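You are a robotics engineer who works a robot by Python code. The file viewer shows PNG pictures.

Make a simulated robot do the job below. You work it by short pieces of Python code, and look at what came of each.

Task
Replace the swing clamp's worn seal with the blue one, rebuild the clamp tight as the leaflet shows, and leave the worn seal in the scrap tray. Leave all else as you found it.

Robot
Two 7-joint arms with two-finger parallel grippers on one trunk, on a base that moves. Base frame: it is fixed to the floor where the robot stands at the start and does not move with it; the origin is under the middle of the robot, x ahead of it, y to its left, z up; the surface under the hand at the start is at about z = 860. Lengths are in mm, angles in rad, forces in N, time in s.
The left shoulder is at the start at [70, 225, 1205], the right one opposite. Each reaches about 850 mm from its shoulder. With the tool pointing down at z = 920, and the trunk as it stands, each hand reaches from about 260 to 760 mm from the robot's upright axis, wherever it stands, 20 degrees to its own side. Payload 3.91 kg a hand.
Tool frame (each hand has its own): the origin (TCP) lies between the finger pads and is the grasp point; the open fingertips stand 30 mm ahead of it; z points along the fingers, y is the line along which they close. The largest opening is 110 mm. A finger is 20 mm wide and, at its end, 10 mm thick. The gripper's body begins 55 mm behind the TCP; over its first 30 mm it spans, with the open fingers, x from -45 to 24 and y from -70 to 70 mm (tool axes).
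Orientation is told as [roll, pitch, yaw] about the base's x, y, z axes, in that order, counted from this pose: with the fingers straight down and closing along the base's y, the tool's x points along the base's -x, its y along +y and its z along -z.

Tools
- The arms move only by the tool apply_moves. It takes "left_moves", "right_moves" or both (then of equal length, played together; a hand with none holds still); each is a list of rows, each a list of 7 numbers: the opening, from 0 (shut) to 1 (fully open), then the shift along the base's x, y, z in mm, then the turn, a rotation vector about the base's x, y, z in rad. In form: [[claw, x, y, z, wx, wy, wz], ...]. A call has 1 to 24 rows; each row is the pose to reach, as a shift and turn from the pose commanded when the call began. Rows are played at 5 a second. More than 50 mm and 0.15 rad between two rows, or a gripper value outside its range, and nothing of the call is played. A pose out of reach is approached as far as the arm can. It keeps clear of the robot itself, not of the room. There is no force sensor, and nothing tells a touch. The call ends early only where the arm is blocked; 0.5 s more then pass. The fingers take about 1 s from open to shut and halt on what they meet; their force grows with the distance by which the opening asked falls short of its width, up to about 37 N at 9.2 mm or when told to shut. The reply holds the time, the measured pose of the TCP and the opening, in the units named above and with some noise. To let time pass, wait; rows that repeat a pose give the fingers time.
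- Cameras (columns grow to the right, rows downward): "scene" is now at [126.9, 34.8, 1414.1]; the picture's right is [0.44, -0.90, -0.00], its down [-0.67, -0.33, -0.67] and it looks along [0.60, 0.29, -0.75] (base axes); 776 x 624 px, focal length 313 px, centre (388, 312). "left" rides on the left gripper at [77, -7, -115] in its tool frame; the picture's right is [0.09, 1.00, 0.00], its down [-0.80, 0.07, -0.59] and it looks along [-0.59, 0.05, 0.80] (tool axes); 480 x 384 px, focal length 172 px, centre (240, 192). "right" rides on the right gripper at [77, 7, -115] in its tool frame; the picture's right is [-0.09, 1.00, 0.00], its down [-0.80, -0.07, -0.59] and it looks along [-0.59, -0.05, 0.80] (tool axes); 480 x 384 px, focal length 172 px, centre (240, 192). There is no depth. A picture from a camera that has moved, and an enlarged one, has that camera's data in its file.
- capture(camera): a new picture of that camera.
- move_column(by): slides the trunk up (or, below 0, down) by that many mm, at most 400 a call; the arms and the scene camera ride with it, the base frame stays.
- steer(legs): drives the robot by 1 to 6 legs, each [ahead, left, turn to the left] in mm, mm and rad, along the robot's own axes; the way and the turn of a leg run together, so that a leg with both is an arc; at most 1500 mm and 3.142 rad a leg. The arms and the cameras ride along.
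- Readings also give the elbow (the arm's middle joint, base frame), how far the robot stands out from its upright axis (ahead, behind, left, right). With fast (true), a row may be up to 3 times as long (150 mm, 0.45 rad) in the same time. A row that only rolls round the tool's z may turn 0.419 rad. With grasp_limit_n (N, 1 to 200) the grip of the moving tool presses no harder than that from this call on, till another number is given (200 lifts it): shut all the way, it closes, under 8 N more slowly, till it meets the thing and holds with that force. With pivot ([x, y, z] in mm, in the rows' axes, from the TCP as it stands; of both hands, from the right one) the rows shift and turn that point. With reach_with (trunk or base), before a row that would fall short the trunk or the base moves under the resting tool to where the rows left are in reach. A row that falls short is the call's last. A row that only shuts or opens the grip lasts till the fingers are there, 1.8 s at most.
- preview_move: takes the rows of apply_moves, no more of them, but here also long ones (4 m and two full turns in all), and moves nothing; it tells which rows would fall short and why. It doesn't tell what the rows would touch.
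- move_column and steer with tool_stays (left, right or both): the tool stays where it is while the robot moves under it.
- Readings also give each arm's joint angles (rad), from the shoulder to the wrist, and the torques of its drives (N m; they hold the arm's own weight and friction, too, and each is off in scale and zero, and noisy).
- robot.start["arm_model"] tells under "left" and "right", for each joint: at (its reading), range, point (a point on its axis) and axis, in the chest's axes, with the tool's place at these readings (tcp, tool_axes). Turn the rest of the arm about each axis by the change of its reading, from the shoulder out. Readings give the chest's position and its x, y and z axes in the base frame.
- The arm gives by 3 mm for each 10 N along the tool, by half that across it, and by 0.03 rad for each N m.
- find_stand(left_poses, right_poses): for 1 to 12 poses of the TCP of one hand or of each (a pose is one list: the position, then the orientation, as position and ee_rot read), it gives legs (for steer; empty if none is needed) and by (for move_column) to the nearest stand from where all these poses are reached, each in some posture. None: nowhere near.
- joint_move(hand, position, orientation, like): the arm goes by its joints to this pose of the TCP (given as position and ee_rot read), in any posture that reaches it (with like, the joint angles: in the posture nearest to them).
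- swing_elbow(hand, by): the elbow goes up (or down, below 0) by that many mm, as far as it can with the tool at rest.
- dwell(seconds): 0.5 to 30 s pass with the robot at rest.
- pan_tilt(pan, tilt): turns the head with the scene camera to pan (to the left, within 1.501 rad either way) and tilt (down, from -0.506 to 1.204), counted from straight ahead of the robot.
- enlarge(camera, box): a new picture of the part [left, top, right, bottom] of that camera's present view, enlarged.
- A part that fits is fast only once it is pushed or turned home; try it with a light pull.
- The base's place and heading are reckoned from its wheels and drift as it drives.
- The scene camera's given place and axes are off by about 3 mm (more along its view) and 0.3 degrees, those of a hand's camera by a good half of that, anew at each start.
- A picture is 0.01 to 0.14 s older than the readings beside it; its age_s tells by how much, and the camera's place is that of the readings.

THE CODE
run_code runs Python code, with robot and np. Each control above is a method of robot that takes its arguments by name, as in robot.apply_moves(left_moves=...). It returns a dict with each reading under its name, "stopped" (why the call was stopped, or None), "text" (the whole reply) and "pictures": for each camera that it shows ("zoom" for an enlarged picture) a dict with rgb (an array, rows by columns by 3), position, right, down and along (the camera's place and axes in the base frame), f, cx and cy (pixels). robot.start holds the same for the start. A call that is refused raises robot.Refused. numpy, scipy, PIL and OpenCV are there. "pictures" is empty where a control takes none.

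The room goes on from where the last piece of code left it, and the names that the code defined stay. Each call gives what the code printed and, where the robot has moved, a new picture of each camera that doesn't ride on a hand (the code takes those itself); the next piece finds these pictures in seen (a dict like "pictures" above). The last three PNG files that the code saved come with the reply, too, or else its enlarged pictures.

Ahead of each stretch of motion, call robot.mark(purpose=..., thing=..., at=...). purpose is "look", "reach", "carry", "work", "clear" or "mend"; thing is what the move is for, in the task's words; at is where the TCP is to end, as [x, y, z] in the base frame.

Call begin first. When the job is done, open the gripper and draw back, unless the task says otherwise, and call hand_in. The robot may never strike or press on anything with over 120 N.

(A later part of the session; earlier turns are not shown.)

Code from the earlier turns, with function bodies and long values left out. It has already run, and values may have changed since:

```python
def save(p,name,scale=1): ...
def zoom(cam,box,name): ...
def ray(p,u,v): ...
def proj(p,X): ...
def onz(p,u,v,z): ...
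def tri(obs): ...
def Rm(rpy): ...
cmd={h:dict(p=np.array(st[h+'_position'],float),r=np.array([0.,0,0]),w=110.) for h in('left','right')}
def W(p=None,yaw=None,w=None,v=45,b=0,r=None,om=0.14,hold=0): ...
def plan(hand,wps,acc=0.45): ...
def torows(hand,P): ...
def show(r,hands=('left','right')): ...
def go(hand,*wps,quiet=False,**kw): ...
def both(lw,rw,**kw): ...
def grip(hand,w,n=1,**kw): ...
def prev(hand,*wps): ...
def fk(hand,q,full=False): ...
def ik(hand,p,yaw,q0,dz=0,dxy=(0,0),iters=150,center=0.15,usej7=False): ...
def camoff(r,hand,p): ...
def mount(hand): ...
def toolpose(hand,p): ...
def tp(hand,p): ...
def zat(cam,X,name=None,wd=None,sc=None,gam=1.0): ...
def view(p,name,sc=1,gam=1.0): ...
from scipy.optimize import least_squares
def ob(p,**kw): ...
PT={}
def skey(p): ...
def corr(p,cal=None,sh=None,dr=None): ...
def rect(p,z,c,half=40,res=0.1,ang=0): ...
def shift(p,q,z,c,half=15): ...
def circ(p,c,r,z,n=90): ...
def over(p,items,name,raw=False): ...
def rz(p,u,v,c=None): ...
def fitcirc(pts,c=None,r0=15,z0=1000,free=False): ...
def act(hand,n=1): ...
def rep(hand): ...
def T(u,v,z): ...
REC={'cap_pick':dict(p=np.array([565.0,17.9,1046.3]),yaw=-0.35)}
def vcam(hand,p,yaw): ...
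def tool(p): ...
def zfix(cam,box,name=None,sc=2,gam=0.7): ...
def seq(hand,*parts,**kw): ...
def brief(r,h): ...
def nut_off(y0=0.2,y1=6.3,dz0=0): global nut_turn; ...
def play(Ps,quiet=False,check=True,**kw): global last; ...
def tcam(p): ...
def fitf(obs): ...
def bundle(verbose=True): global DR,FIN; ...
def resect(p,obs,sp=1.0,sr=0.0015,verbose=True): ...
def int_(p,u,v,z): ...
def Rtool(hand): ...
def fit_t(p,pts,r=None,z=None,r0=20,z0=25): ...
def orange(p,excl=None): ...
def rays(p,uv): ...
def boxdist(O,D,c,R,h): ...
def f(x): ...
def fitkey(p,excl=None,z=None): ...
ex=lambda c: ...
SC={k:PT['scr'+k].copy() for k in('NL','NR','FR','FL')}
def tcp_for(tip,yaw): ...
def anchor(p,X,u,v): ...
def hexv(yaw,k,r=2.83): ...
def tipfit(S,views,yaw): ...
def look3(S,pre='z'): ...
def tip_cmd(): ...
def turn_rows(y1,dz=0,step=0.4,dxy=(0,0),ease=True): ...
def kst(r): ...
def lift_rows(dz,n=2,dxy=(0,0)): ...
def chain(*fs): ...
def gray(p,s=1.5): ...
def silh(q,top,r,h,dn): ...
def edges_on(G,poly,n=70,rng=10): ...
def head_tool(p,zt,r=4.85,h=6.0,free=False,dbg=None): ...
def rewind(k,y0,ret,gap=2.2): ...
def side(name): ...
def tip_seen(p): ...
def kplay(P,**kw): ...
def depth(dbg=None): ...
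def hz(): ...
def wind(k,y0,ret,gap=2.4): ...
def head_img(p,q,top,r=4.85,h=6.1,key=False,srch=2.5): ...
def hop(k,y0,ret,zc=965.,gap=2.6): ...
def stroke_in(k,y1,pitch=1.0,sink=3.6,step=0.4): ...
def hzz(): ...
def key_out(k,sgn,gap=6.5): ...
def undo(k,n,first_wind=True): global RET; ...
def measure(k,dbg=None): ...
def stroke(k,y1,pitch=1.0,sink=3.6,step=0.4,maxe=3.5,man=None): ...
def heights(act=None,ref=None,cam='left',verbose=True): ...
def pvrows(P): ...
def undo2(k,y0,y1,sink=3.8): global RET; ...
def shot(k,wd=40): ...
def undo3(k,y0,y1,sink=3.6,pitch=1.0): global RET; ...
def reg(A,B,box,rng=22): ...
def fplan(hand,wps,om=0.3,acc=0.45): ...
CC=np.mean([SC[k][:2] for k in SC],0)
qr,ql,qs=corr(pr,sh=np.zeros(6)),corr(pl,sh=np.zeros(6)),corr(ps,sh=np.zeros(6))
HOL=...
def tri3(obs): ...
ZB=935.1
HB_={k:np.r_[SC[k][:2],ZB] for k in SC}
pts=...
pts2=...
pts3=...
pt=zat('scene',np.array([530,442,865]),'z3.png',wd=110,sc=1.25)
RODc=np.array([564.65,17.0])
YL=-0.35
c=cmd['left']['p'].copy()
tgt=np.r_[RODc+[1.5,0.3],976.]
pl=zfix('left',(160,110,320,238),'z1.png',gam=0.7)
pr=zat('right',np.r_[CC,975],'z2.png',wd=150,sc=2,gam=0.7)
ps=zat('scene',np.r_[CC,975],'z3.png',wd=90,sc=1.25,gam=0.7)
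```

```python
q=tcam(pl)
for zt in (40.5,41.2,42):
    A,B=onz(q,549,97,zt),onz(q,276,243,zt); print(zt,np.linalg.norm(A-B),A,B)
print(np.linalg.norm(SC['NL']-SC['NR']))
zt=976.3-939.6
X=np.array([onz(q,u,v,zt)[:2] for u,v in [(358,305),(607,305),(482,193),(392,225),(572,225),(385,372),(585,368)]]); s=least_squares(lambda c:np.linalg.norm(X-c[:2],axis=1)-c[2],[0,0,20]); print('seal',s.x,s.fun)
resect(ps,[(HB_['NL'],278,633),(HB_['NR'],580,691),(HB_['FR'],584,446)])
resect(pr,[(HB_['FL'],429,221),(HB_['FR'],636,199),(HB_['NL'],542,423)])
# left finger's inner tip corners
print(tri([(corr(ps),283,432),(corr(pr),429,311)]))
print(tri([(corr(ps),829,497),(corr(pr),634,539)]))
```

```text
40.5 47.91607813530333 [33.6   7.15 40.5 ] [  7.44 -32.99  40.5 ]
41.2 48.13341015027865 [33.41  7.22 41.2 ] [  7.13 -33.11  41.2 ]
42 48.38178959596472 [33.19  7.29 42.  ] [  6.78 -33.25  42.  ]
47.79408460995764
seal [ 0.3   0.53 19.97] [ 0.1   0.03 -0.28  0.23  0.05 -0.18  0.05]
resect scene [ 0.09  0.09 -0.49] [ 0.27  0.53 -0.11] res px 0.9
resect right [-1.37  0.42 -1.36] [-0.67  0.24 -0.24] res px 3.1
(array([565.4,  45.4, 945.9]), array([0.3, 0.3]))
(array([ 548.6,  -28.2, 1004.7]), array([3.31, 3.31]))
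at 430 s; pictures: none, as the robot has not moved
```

```python
e=Rtool('left')@np.array([0.3,0.5,0]); c=cmd['left']['p']; p1=np.array([c[0]+e[0],c[1]+e[1],966.4])
r=go('left',W(p1,w=46,v=5)); rep('left')
ps1=zat('scene',np.r_[CC,950],'z2.png',wd=60,sc=1.25,gam=0.7)
pr1=zat('right',np.r_[CC,950],'z3.png',wd=80,sc=2,gam=0.7)
pl1=zfix('left',(160,110,320,238),'z1.png',gam=0.7)
```

```text
left t 431.2 p [564.9, 19.0, 968.3] d [-1.1  1.1  1.9] rot [-0.002, 0.004, -0.349] w 45.7 
   q [2.059, 0.218, -2.086, 1.705, -1.108, 0.419, 2.683] tq [15.46, 1.65, 6.5, -3.8, 0.09, -0.09, 0.03]
left cam-TCP [564.62  17.79 966.68] minus cmd [-1.42 -0.09  0.28] rp [-2.3  2.6] dyaw 0.9
at 431 s; pictures: scene, z2.png, z3.png, z1.png
```

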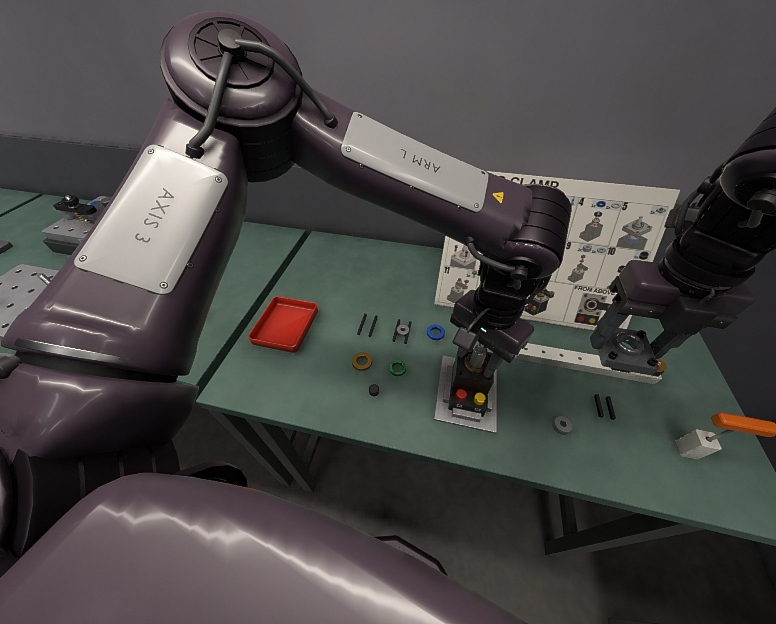

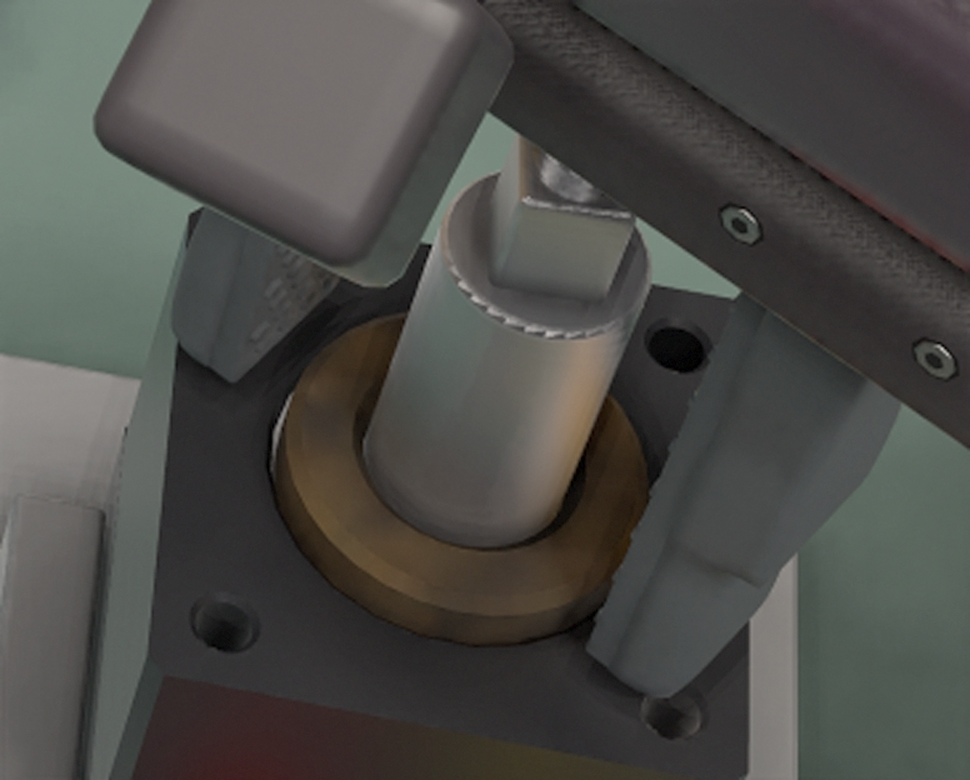

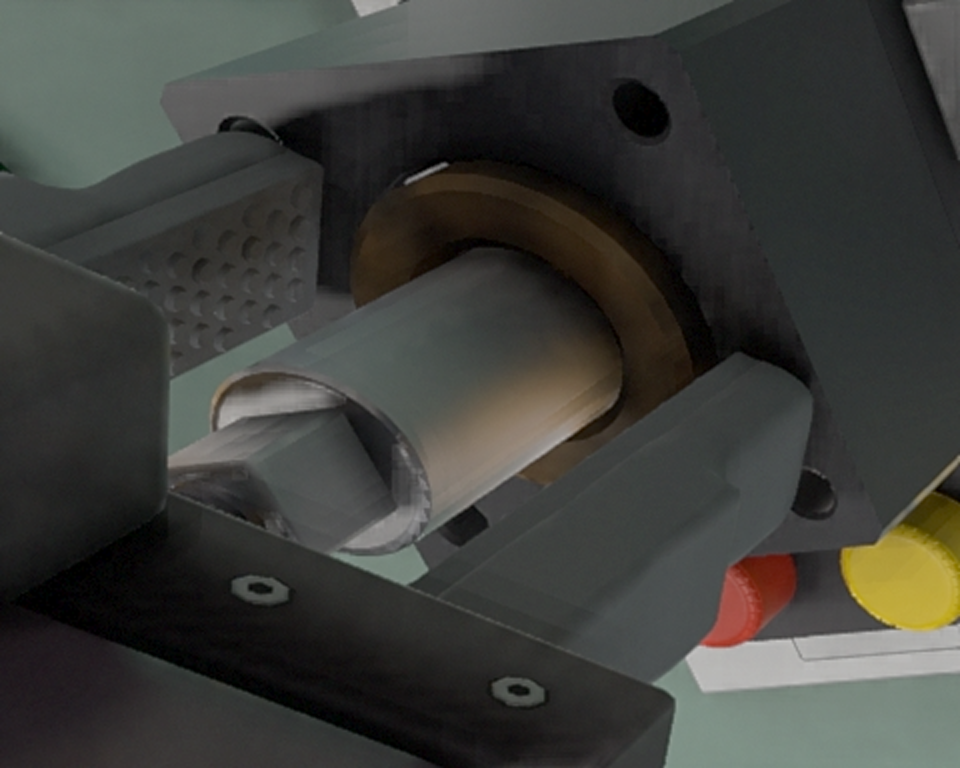

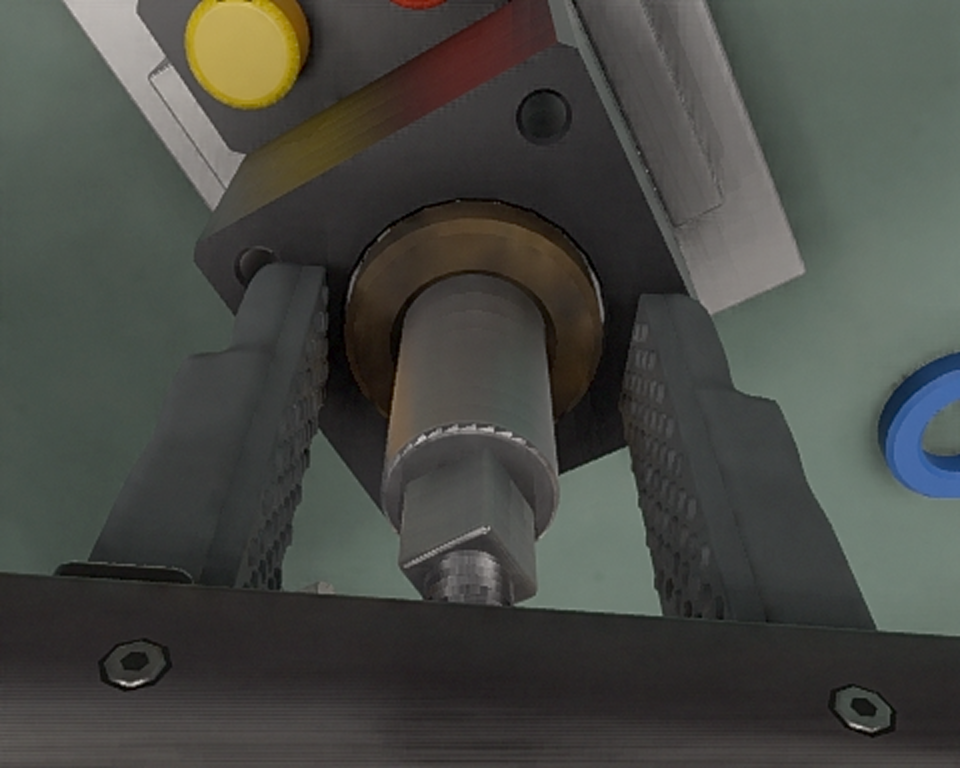

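```python
resect(ps1,[(HB_['NL'],225,623),(HB_['NR'],674,716),(HB_['FR'],678,346)])
resect(pr1,[(HB_['FR'],641,111),(HB_['NR'],806,493),(HB_['NL'],460,519)])
print(tri([(corr(ps1),235,384),(corr(pr1),316,301)]))
q=tcam(pl1)
for zt in (31,32,33):
    A,B=onz(q,544,117,zt),onz(q,259,266,zt); print(zt,np.linalg.norm(A-B))
X=np.array([onz(q,u,v,27.4)[:2] for u,v in [(346,330),(603,330),(474,217),(382,250),(568,250),(375,400),(580,392)]]); s=least_squares(lambda c:np.linalg.norm(X-c[:2],axis=1)-c[2],[0,0,20]); print('seal',s.x,s.fun)
```

```text
resect scene [ 0.54  0.28 -0.8 ] [-0.27  0.48  0.07] res px 3.9
resect right [-1.    0.26 -0.53] [-0.27 -0.37  2.25] res px 2.3
(array([564.5,  43.3, 937.3]), array([0.01, 0.01]))
31 47.563660495078885
32 47.8920665488957
33 48.22047260271251
seal [ 0.53 -0.77 19.59] [ 0.13  0.13 -0.28  0.03  0.19 -0.04 -0.17]
at 431 s; pictures: none, as the robot has not moved
```

```python
r=grip('left',0,n=2); c=cmd['left']['p'].copy(); REC['seal_pick']=dict(p=c.copy(),yaw=YL)
w=r['left_gripper_width']; assert 36<w<42
robot.mark(purpose='carry',thing='worn seal',at=[535.,435.,895.])
e=Rtool('left')@np.array([0.3,-0.5,0])
r=go('left',W(c+[e[0],e[1],14],v=5)); rep('left')
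ps1=zat('scene',np.r_[CC,950],'z2.png',wd=60,sc=1.25,gam=0.7)
pr1=zat('right',np.r_[CC,950],'z3.png',wd=80,sc=2,gam=0.7)
pl1=zfix('left',(160,110,320,238),'z1.png',gam=0.7)
```

```text
left t 432.2 p [564.7, 18.7, 968.3] d [-1.3  0.8  1.9] rot [-0.003, 0.004, -0.349] w 38.1 
   q [2.059, 0.22, -2.086, 1.705, -1.108, 0.419, 2.683] tq [14.91, 2.33, 5.59, -3.22, -0.32, 0.12, 0.0]
left t 433.4 p [566.3, 18.3, 981.0] d [0.7 0.8 0.6] rot [-0.003, 0.004, -0.348] w 38.1 
   q [2.082, 0.223, -2.068, 1.705, -1.133, 0.443, 2.677] tq [15.82, 2.04, 6.81, -4.43, -0.03, 0.04, -0.01]
left cam-TCP [563.67  16.78 981.86] minus cmd [-1.91 -0.73  1.46] rp [-1.8  4.3] dyaw 1.8
at 433 s; pictures: scene, z2.png, z3.png, z1.png
```

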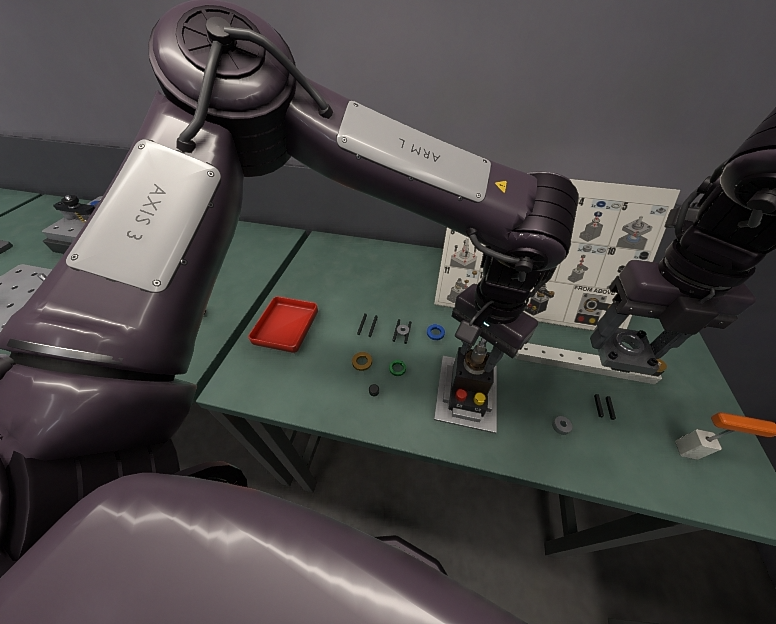

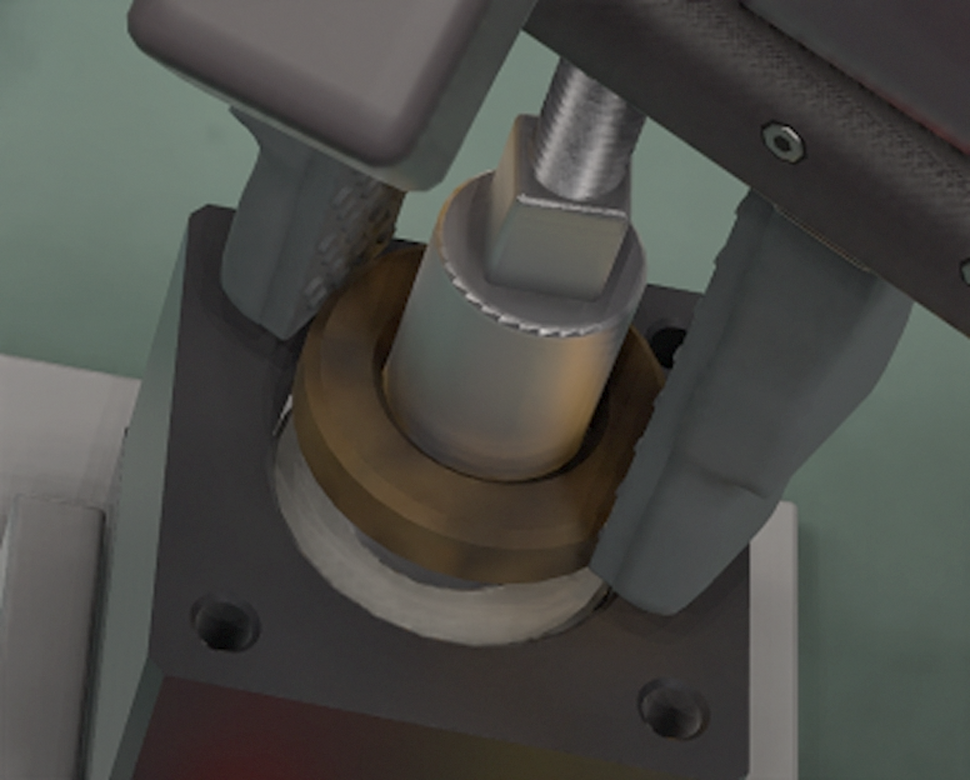

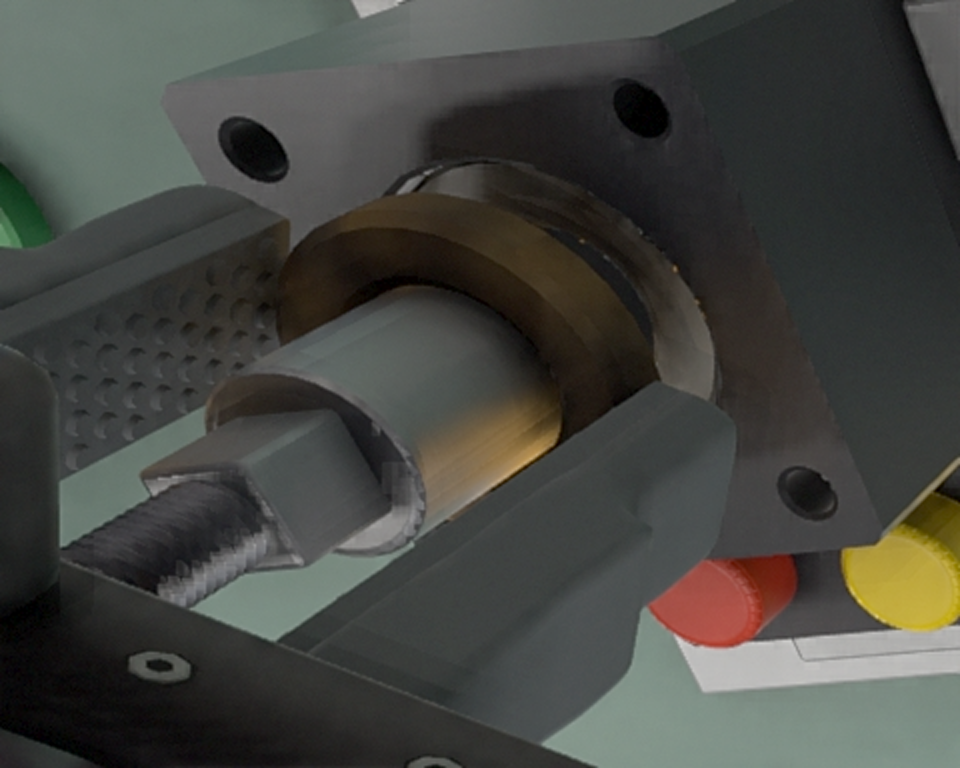

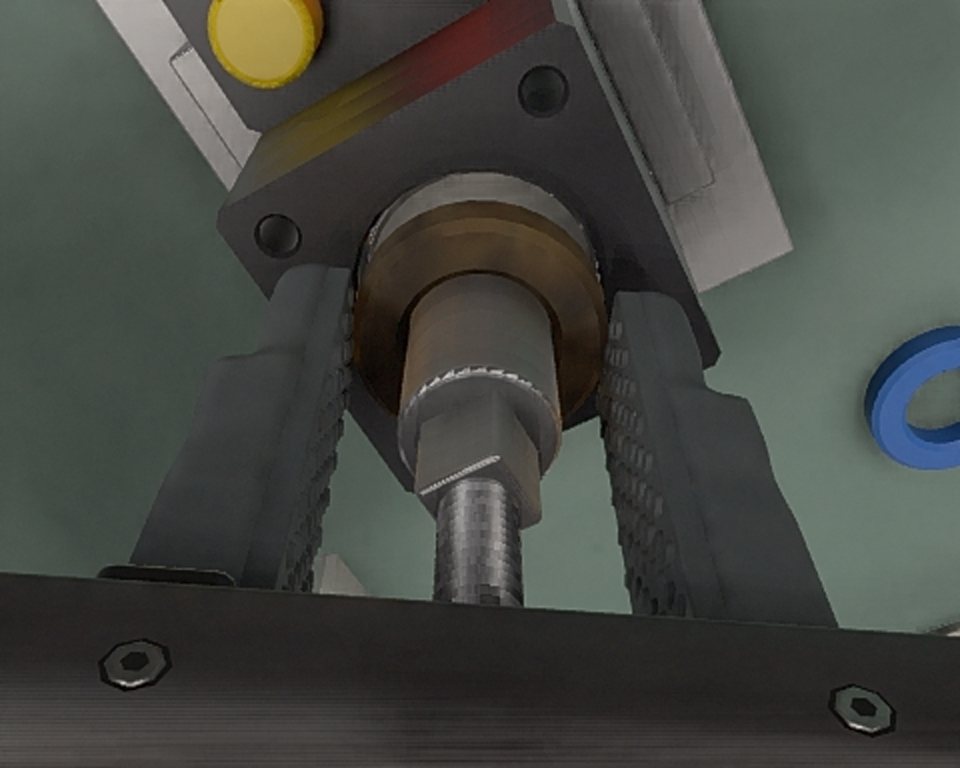

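```python
qt=corr(pt,sh=np.zeros(6))
for z in (878,882): 
    C4=np.array([onz(qt,u,v,z) for u,v in [(420,160),(797,232),(595,618),(175,522)]]); print(z,C4.round(0),C4.mean(0))
print(onz(qt,215,582,860),onz(qt,595,660,860),onz(qt,185,520,880),onz(qt,585,608,880))
c=cmd['left']['p'].copy()
for y in (-0.35,-0.7):
    prev('left',W([c[0],c[1],1074],v=16,b=10),W([535,430,1040],yaw=y,b=60),W([535,432,899],v=35))
```

```text
878 [[580. 500. 878.]
 [604. 393. 878.]
 [479. 363. 878.]
 [456. 472. 878.]] [529.77 432.04 878.  ]
882 [[578. 497. 882.]
 [601. 390. 882.]
 [477. 361. 882.]
 [455. 469. 882.]] [527.48 428.97 882.  ]
[454.49 465.22 860.  ] [477.27 367.07 860.  ] [457.1  468.65 880.  ] [478.96 365.84 880.  ]
20 rows: every row is in reach
20 rows: every row is in reach
at 433 s; pictures: scene
```

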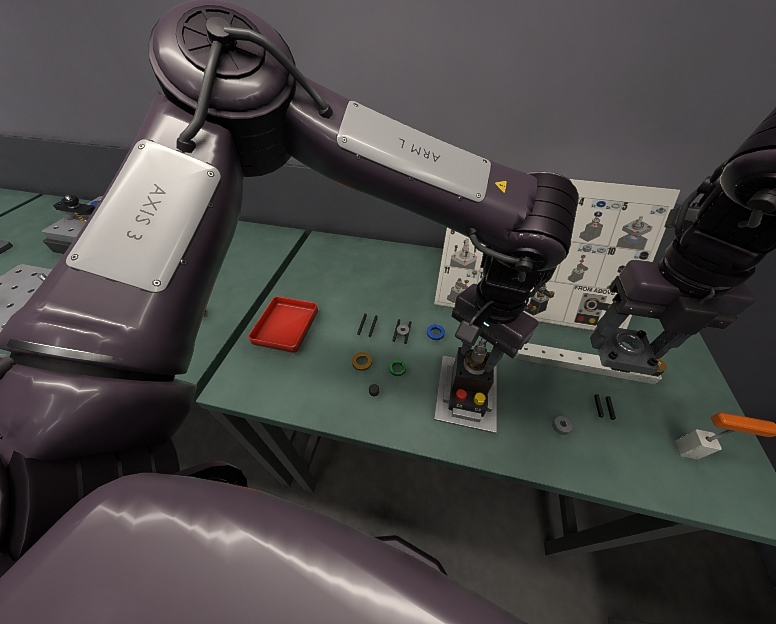

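```python
c=cmd['left']['p'].copy()
r=go('left',W([c[0],c[1],1022],v=11,b=4),W([c[0],c[1],1076],v=25,b=12),W([533,428,1010],b=70),W([531,430,898.3],v=30)); rep('left')
pl1=zfix('left',(120,70,360,262),'z1.png',gam=0.8)
ps1=zat('scene',np.r_[CC,950],'z2.png',wd=60,sc=1.25,gam=0.7)
pr1=zat('right',np.r_[CC,950],'z3.png',wd=80,sc=2,gam=0.7)
```

```text
left t 437.8 p [530.0, 432.3, 901.7] d [-1.   2.3  3.4] rot [-0.003, 0.003, -0.348] w 38.1 
   q [2.129, 1.279, -2.379, 1.707, -1.283, 0.115, 1.602] tq [9.87, -7.02, 6.78, -1.87, 0.32, -0.05, 0.04]
left cam-TCP [528.02 432.07 899.19] minus cmd [-2.98  2.07  0.89] rp [-2.3  2.6] dyaw 0.6
at 438 s; pictures: scene, z1.png, z2.png, z3.png
```

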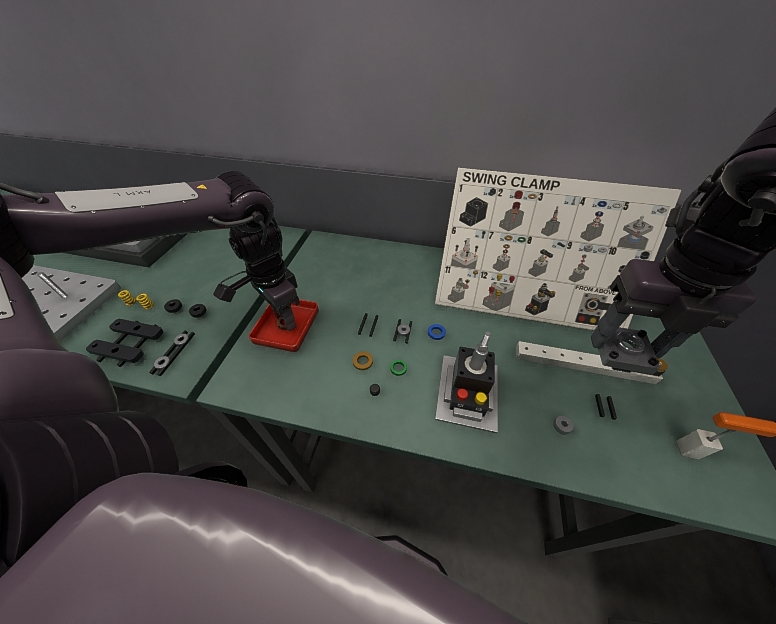

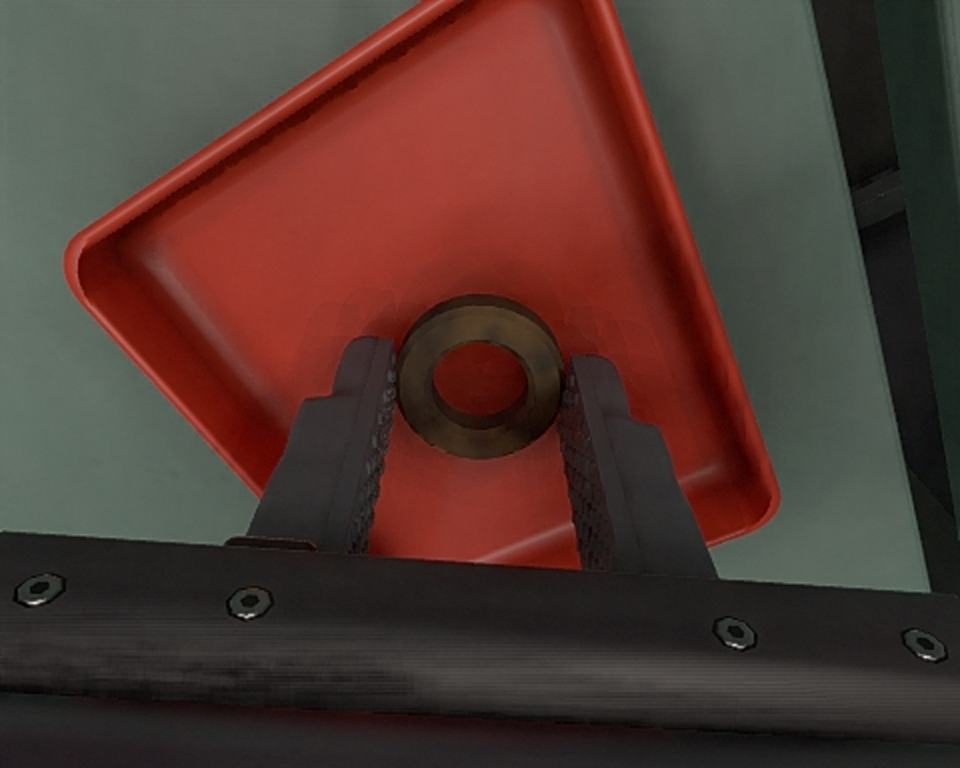

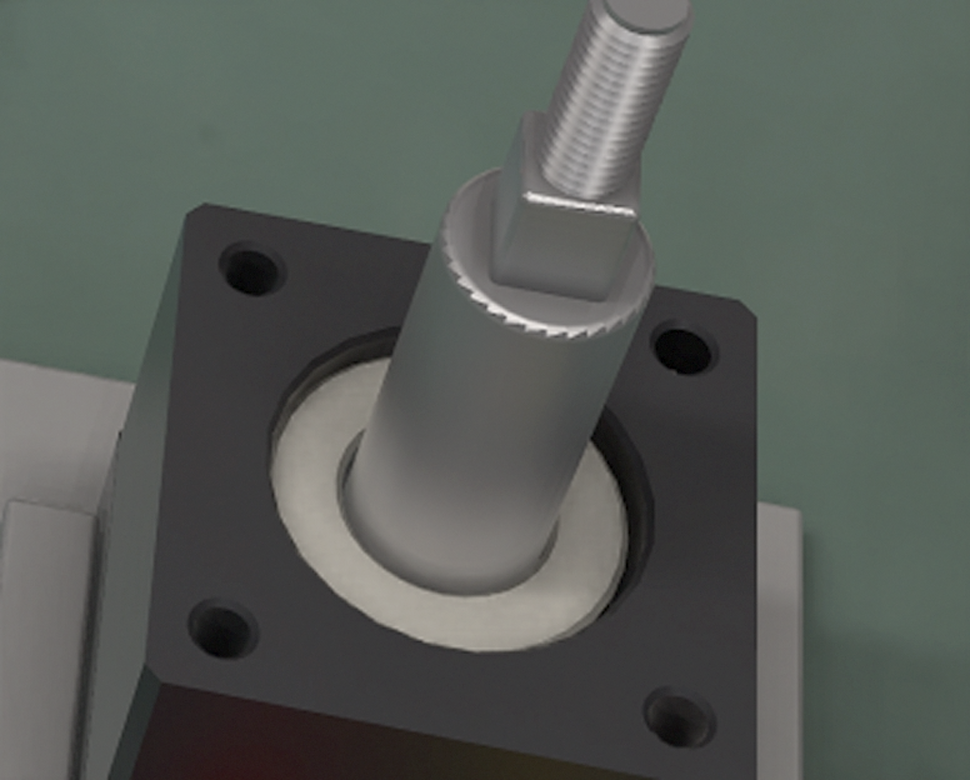

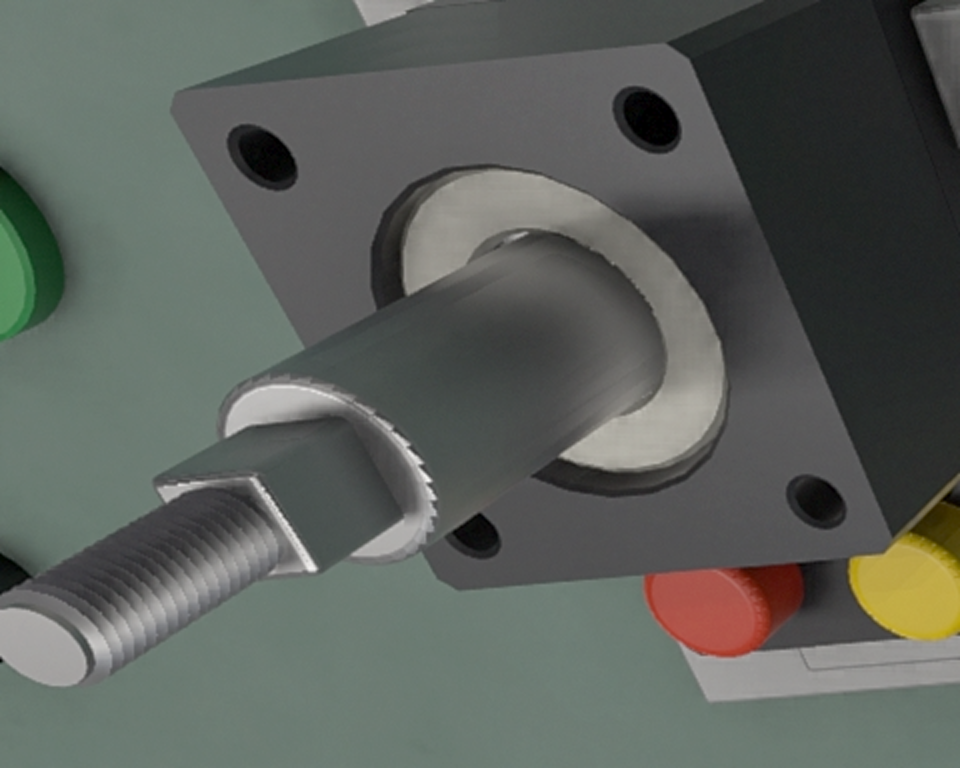

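```python
p0=robot.capture(camera='scene')['pictures']['scene']; p0['cam']='scene'; print('leaflet corner',onz(corr(p0),436,304,860))
c=cmd['left']['p'].copy()
robot.mark(purpose='clear',thing='worn seal',at=[float(c[0]),float(c[1]),940.])
r=seq('left',[W(c+[0,0,-2],v=4)],('g',52),quiet=True)
robot.mark(purpose='reach',thing='blue seal',at=[658.,118.,893.4])
r=go('left',W([c[0],c[1],950],b=30,v=35),W([659.6,118,945],b=25),W([659.6,118,903],v=22)); rep('left')
pl=zfix('left',(180,116,300,212),'z1.png',gam=0.8)
pt=zat('scene',np.array([530,432,865]),'z2.png',wd=110,sc=1.25)
```

```text
leaflet corner [741.76 150.13 860.  ]
left t 443.4 p [656.9, 119.4, 904.5] d [-2.7  1.4  1.5] rot [-0.003, 0.002, -0.353] w 52.3 
   q [1.77, 0.365, -2.033, 1.333, -1.229, 0.271, 2.194] tq [19.13, 0.29, 6.97, -2.79, 0.07, -0.02, -0.01]
left cam-TCP [658.65 118.53 902.92] minus cmd [-0.95  0.53 -0.08] rp [-3.2  4.7] dyaw 0.2
at 443 s; pictures: scene, z1.png, z2.png
```

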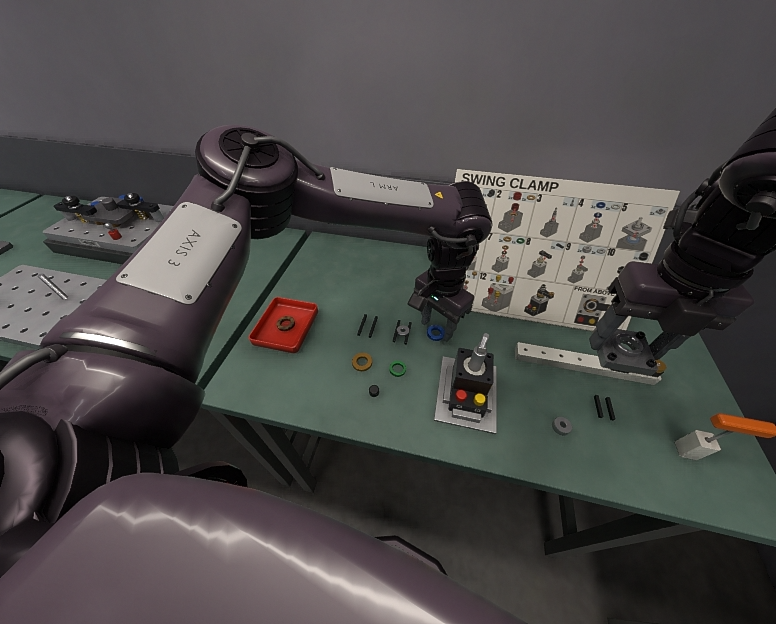

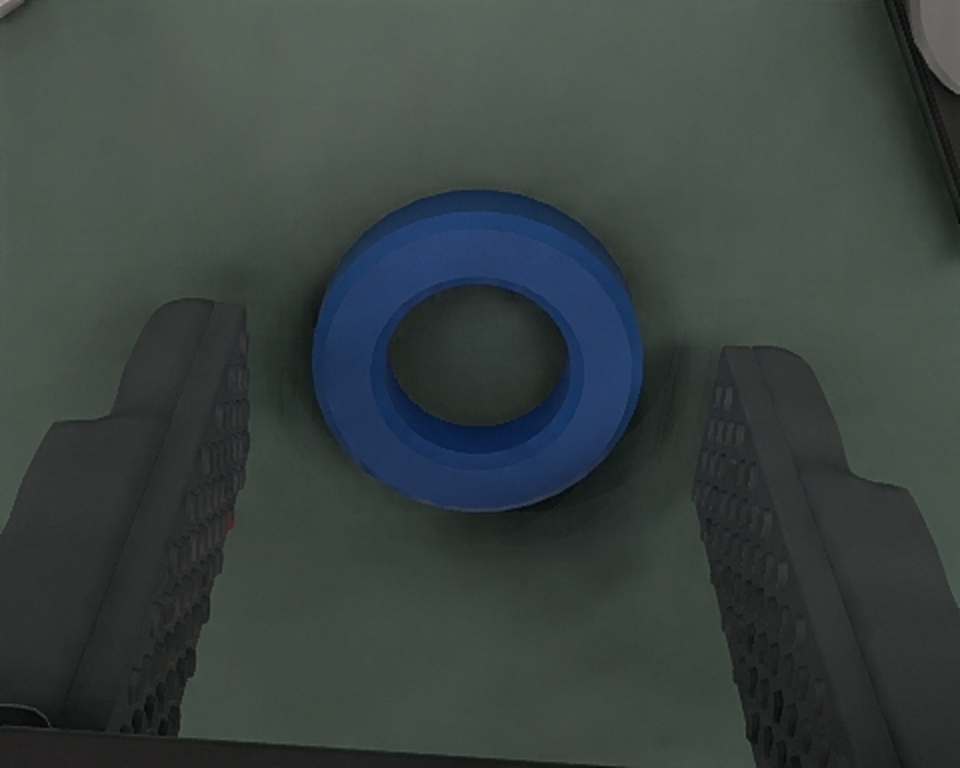

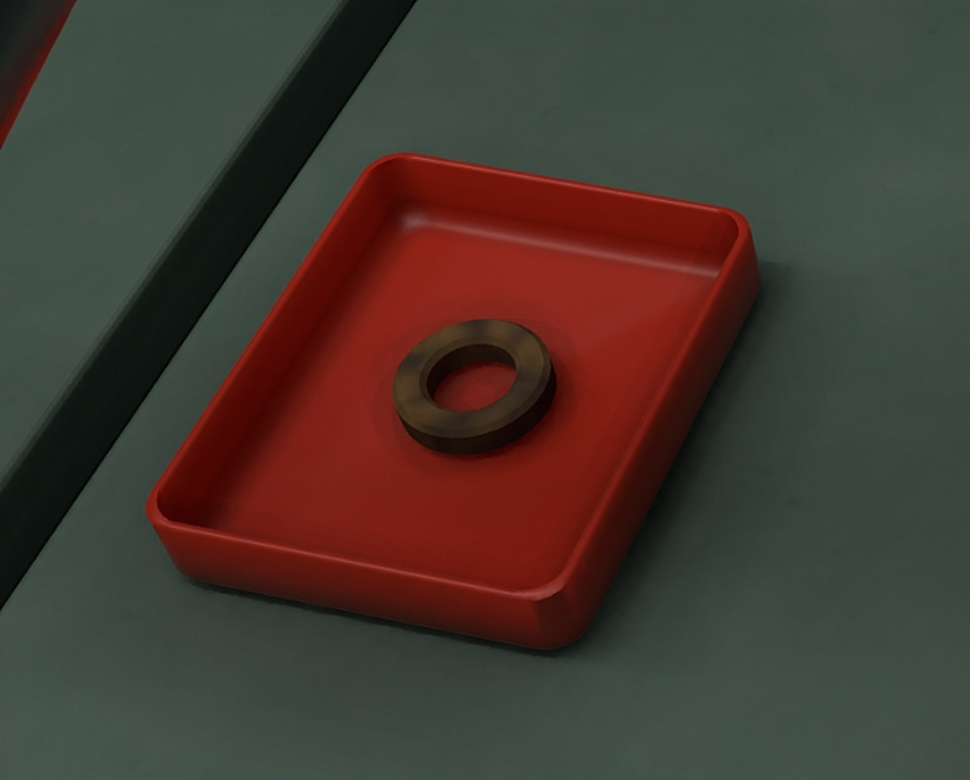

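```python
def circ_t(p,pts,zt):
    q=tcam(p); X=np.array([onz(q,u,v,zt)[:2] for u,v in pts]); s=least_squares(lambda c:np.linalg.norm(X-c[:2],axis=1)-c[2],[0,0,15]); return s.x.round(2),round(np.abs(s.fun).max(),2)
o=circ_t(pl,[(313,362),(643,362),(478,211),(478,512),(360,258),(596,258),(360,465),(596,465)],903.7-866.6); print(o)
print(circ_t(pl,[(372,368),(584,368),(478,277),(478,470)],903.7-868))
print(circ_t(pl,[(387,365),(570,365),(478,284),(478,452)],903.7-866.6))
e=Rtool('left')@np.r_[o[0][:2],0]; c=cmd['left']['p']; p1=np.array([c[0]+e[0],c[1]+e[1],892.5]); print(e)
assert np.linalg.norm(e)<4
r=seq('left',[W(p1,w=46,v=6)],('g',0),('g',0)); rep('left'); REC['blue_pick']=dict(p=p1.copy(),yaw=YL)
pl1=zfix('left',(180,116,300,212),'z1.png',gam=0.8)
ps1=zat('scene',np.array(PT['seal']),'z2.png',wd=40,sc=1.25,gam=0.7)
```

```text
(array([-0.54, -0.07, 19.99]), np.float64(0.16))
(array([-0.6 , -0.06, 12.85]), np.float64(0.05))
(array([-0.43, -0.02, 11.19]), np.float64(0.08))
[ 0.48 -0.25  0.  ]
left t 445.5 p [657.7, 118.4, 894.4] d [-2.4  0.7  1.9] rot [-0.001, -0.002, -0.35] w 38.9 
   q [1.749, 0.363, -2.037, 1.328, -1.213, 0.253, 2.194] tq [18.81, -0.17, 7.14, -2.68, 0.03, -0.06, 0.05]
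left cam-TCP [658.46 118.62 891.93] minus cmd [-1.62  0.87 -0.57] rp [-0.1 -1.7] dyaw 0.4
at 446 s; pictures: scene, z1.png, z2.png
```

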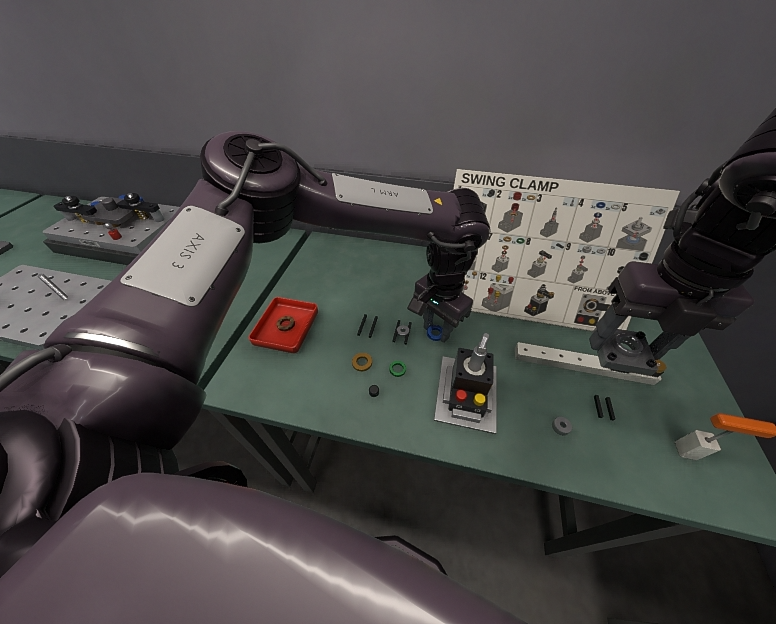

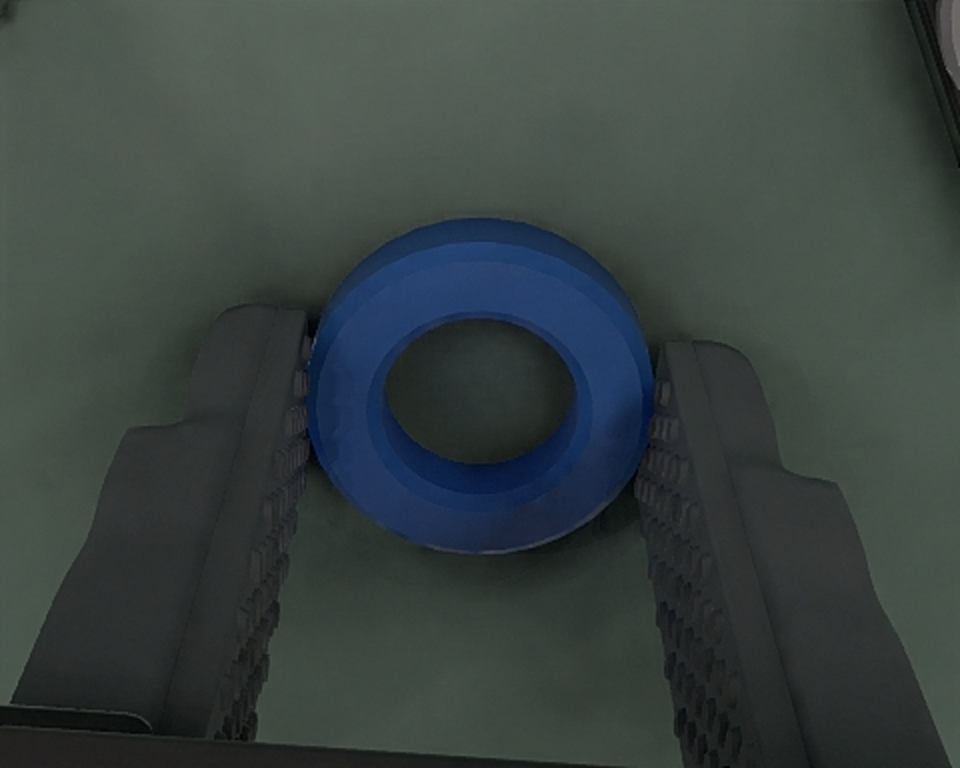

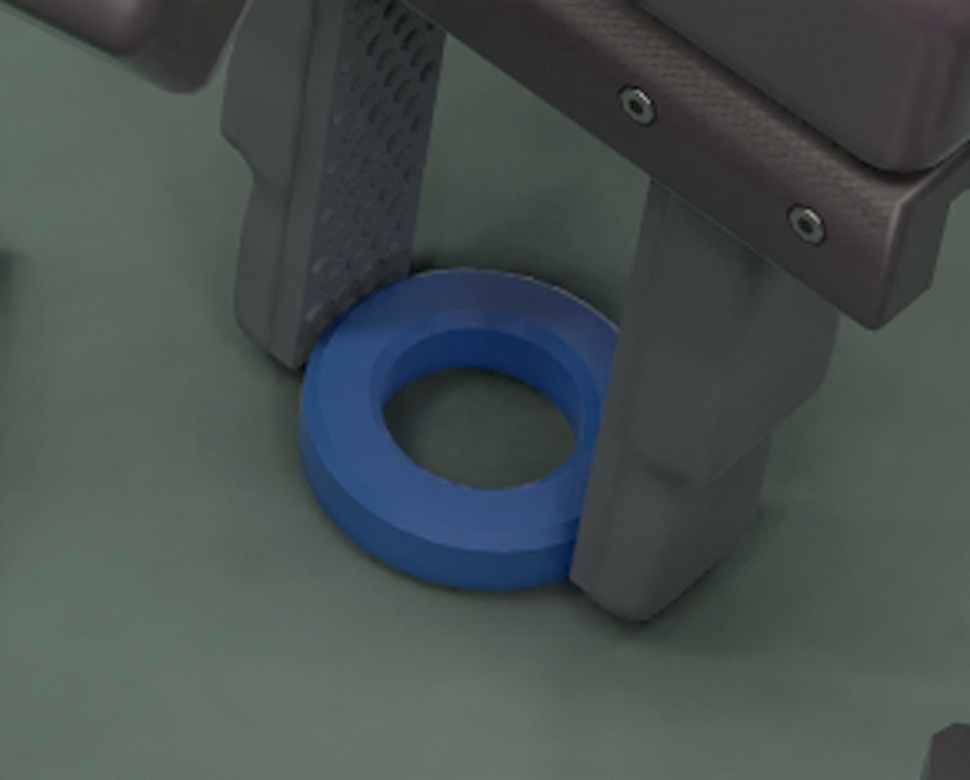

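```python
SEAL_T=circ_t(pl1,[(308,400),(654,400),(481,241),(481,553)],26.3); print(SEAL_T, circ_t(pl1,[(383,404),(579,404),(481,319),(481,493)],26.3))
c=cmd['left']['p'].copy(); tg=np.array([565.9,17.3])
robot.mark(purpose='carry',thing='blue seal',at=[564.7,17.0,967.])
r=go('left',W([c[0],c[1],935],b=25,v=30),W([625,85,1076],b=40),W([tg[0],tg[1],1076],b=13,v=35),W([tg[0],tg[1],1019],v=18)); rep('left')
pl=zfix('left',(190,120,290,200),'z1.png',gam=0.7)
ps1=zat('scene',np.r_[CC,985],'z2.png',wd=60,sc=1.25,gam=0.7)
pr1=zat('right',np.r_[CC,985],'z3.png',wd=80,sc=2,gam=0.7)
```

```text
(array([ 0.33,  0.21, 19.94]), np.float64(0.13)) (array([ 0.23,  0.22, 11.25]), np.float64(0.01))
left t 448.3 p [565.7, 16.9, 1019.1] d [-0.2 -0.4  0.1] rot [0.001, -0.002, -0.35] w 38.9 
   q [2.147, 0.236, -2.026, 1.705, -1.189, 0.506, 2.662] tq [15.51, 2.36, 6.89, -5.01, 0.1, 0.01, 0.02]
left cam-TCP [ 563.55   17.78 1018.61] minus cmd [-2.35  0.48 -0.39] rp [ 0.7 -1.4] dyaw -0.2
at 448 s; pictures: scene, z1.png, z2.png, z3.png
```

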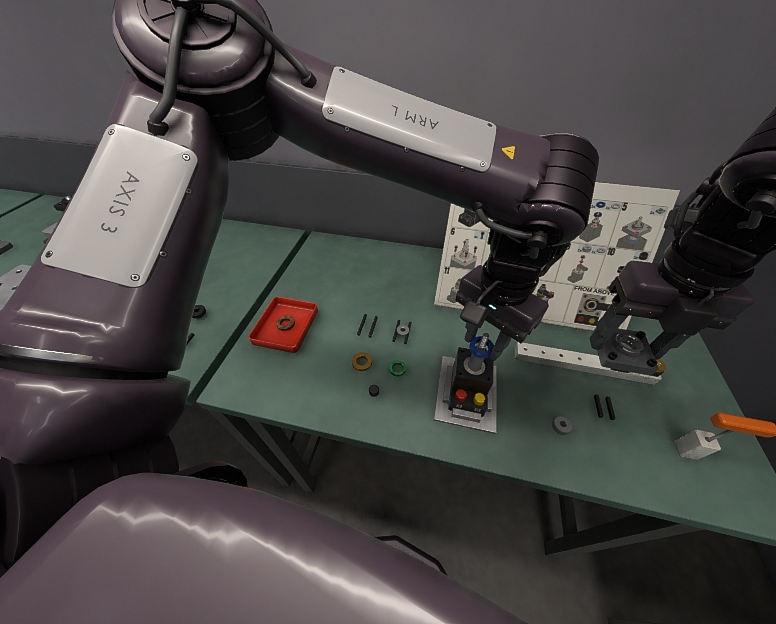

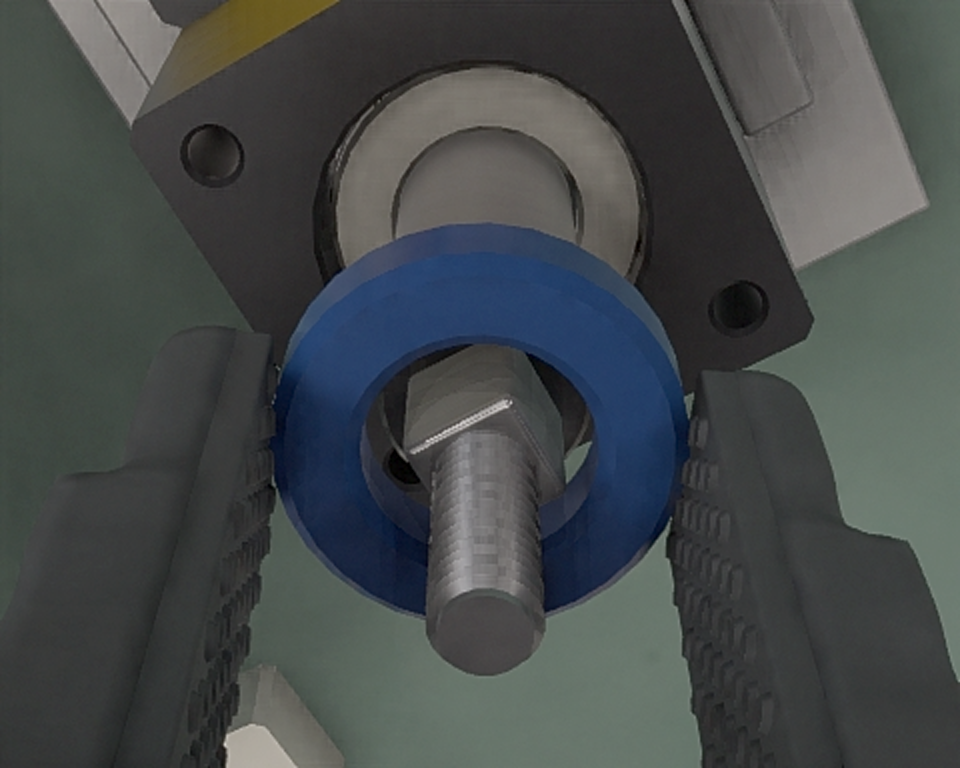

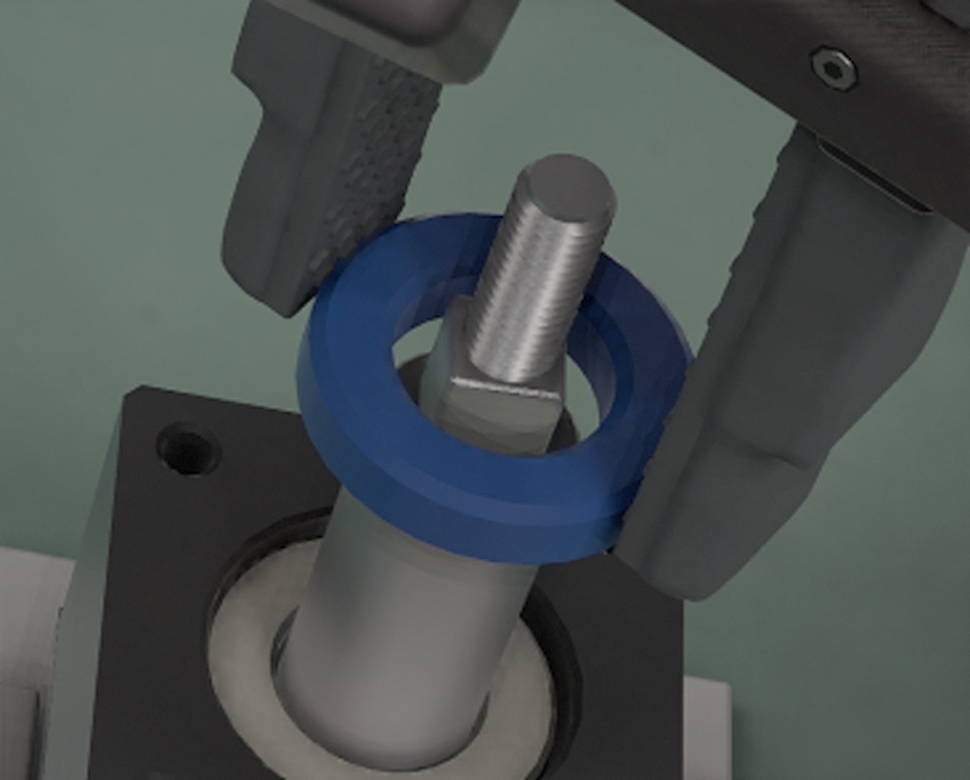

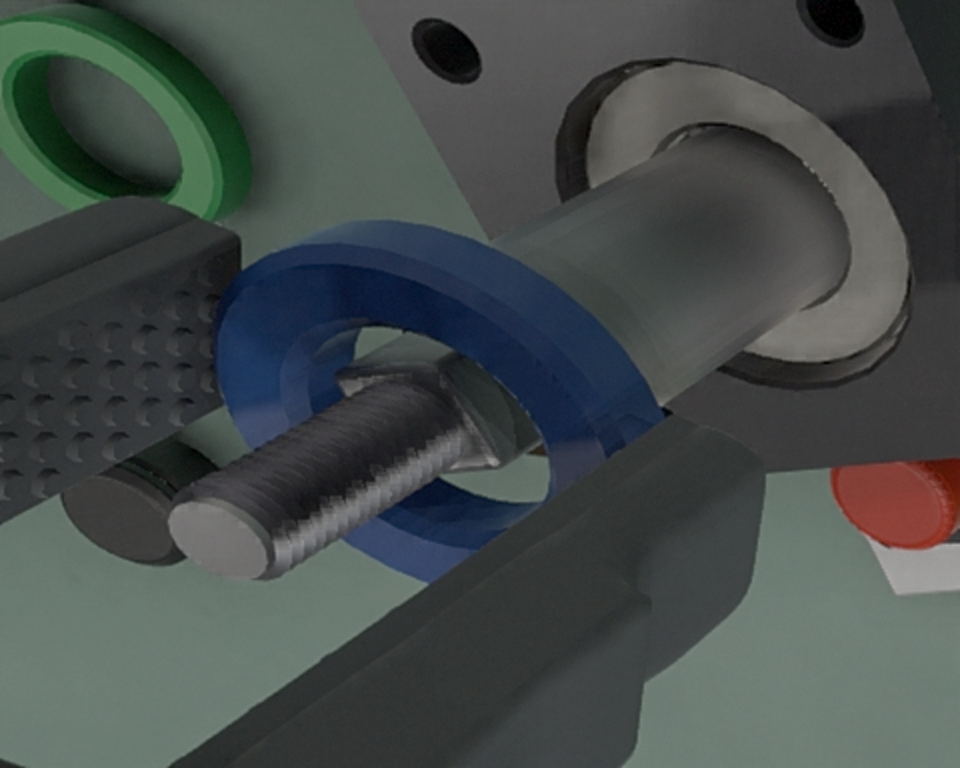

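```python
q=tcam(pl); za=1019.0
print('stud',onz(q,486,635,za-1022.0))
print('bore',circ_t(pl,[(313,220),(653,220),(490,60),(370,102),(605,102)],za-935.1))
print('holes',(onz(q,212,155,za-935.1)+onz(q,739,307,za-935.1))/2)
print('shoulder',circ_t(pl,[(383,400),(591,410),(390,440),(578,448),(402,460)],za-980))
print('square',onz(q,410,452,za-995.3),onz(q,512,400,za-995.3),onz(q,566,490,za-995.3),(onz(q,410,452,za-995.3)+onz(q,566,490,za-995.3))/2)
print('seal',circ_t(pl,[(274,432),(689,432),(481,252),(340,312),(622,312)],26.3))
```

```text
stud [-0.57  0.67 -3.  ]
bore (array([-0.32,  0.68, 21.08]), np.float64(0.38))
holes [-0.3   0.53 83.9 ]
shoulder (array([-1.38,  0.92, 10.67]), np.float64(0.06))
square [ 1.17 -6.58 23.7 ] [ 7.39  2.41 23.7 ] [-1.57  8.51 23.7 ] [-0.2   0.96 23.7 ]
seal (array([ 0.03,  0.25, 19.76]), np.float64(0.51))
at 448 s; pictures: none, as the robot has not moved
```

```python
e=Rtool('left')@np.array([-0.7,0.5,0]); c=cmd['left']['p']; xy=c[:2]+e[:2]; print(xy)
r=go('left',W([xy[0],xy[1],1016],v=4,b=1),W([xy[0],xy[1],1002],v=5)); P_=rep('left')
pl=zfix('left',(190,120,290,200),'z1.png',gam=0.7)
ps1=zat('scene',np.r_[CC,965],'z2.png',wd=60,sc=1.25,gam=0.7)
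```

```text
[566.73  17.53]
left t 449.5 p [564.8, 17.0, 1003.7] d [-1.9 -0.5  1.7] rot [-0.001, -0.001, -0.349] w 38.9 
   q [2.126, 0.229, -2.051, 1.709, -1.155, 0.482, 2.674] tq [14.99, 1.63, 6.63, -4.26, 0.11, -0.06, 0.0]
left cam-TCP [ 565.24   17.45 1001.14] minus cmd [-1.49 -0.08 -0.86] rp [-0.5  0.7] dyaw 2.8
at 450 s; pictures: scene, z1.png, z2.png
```

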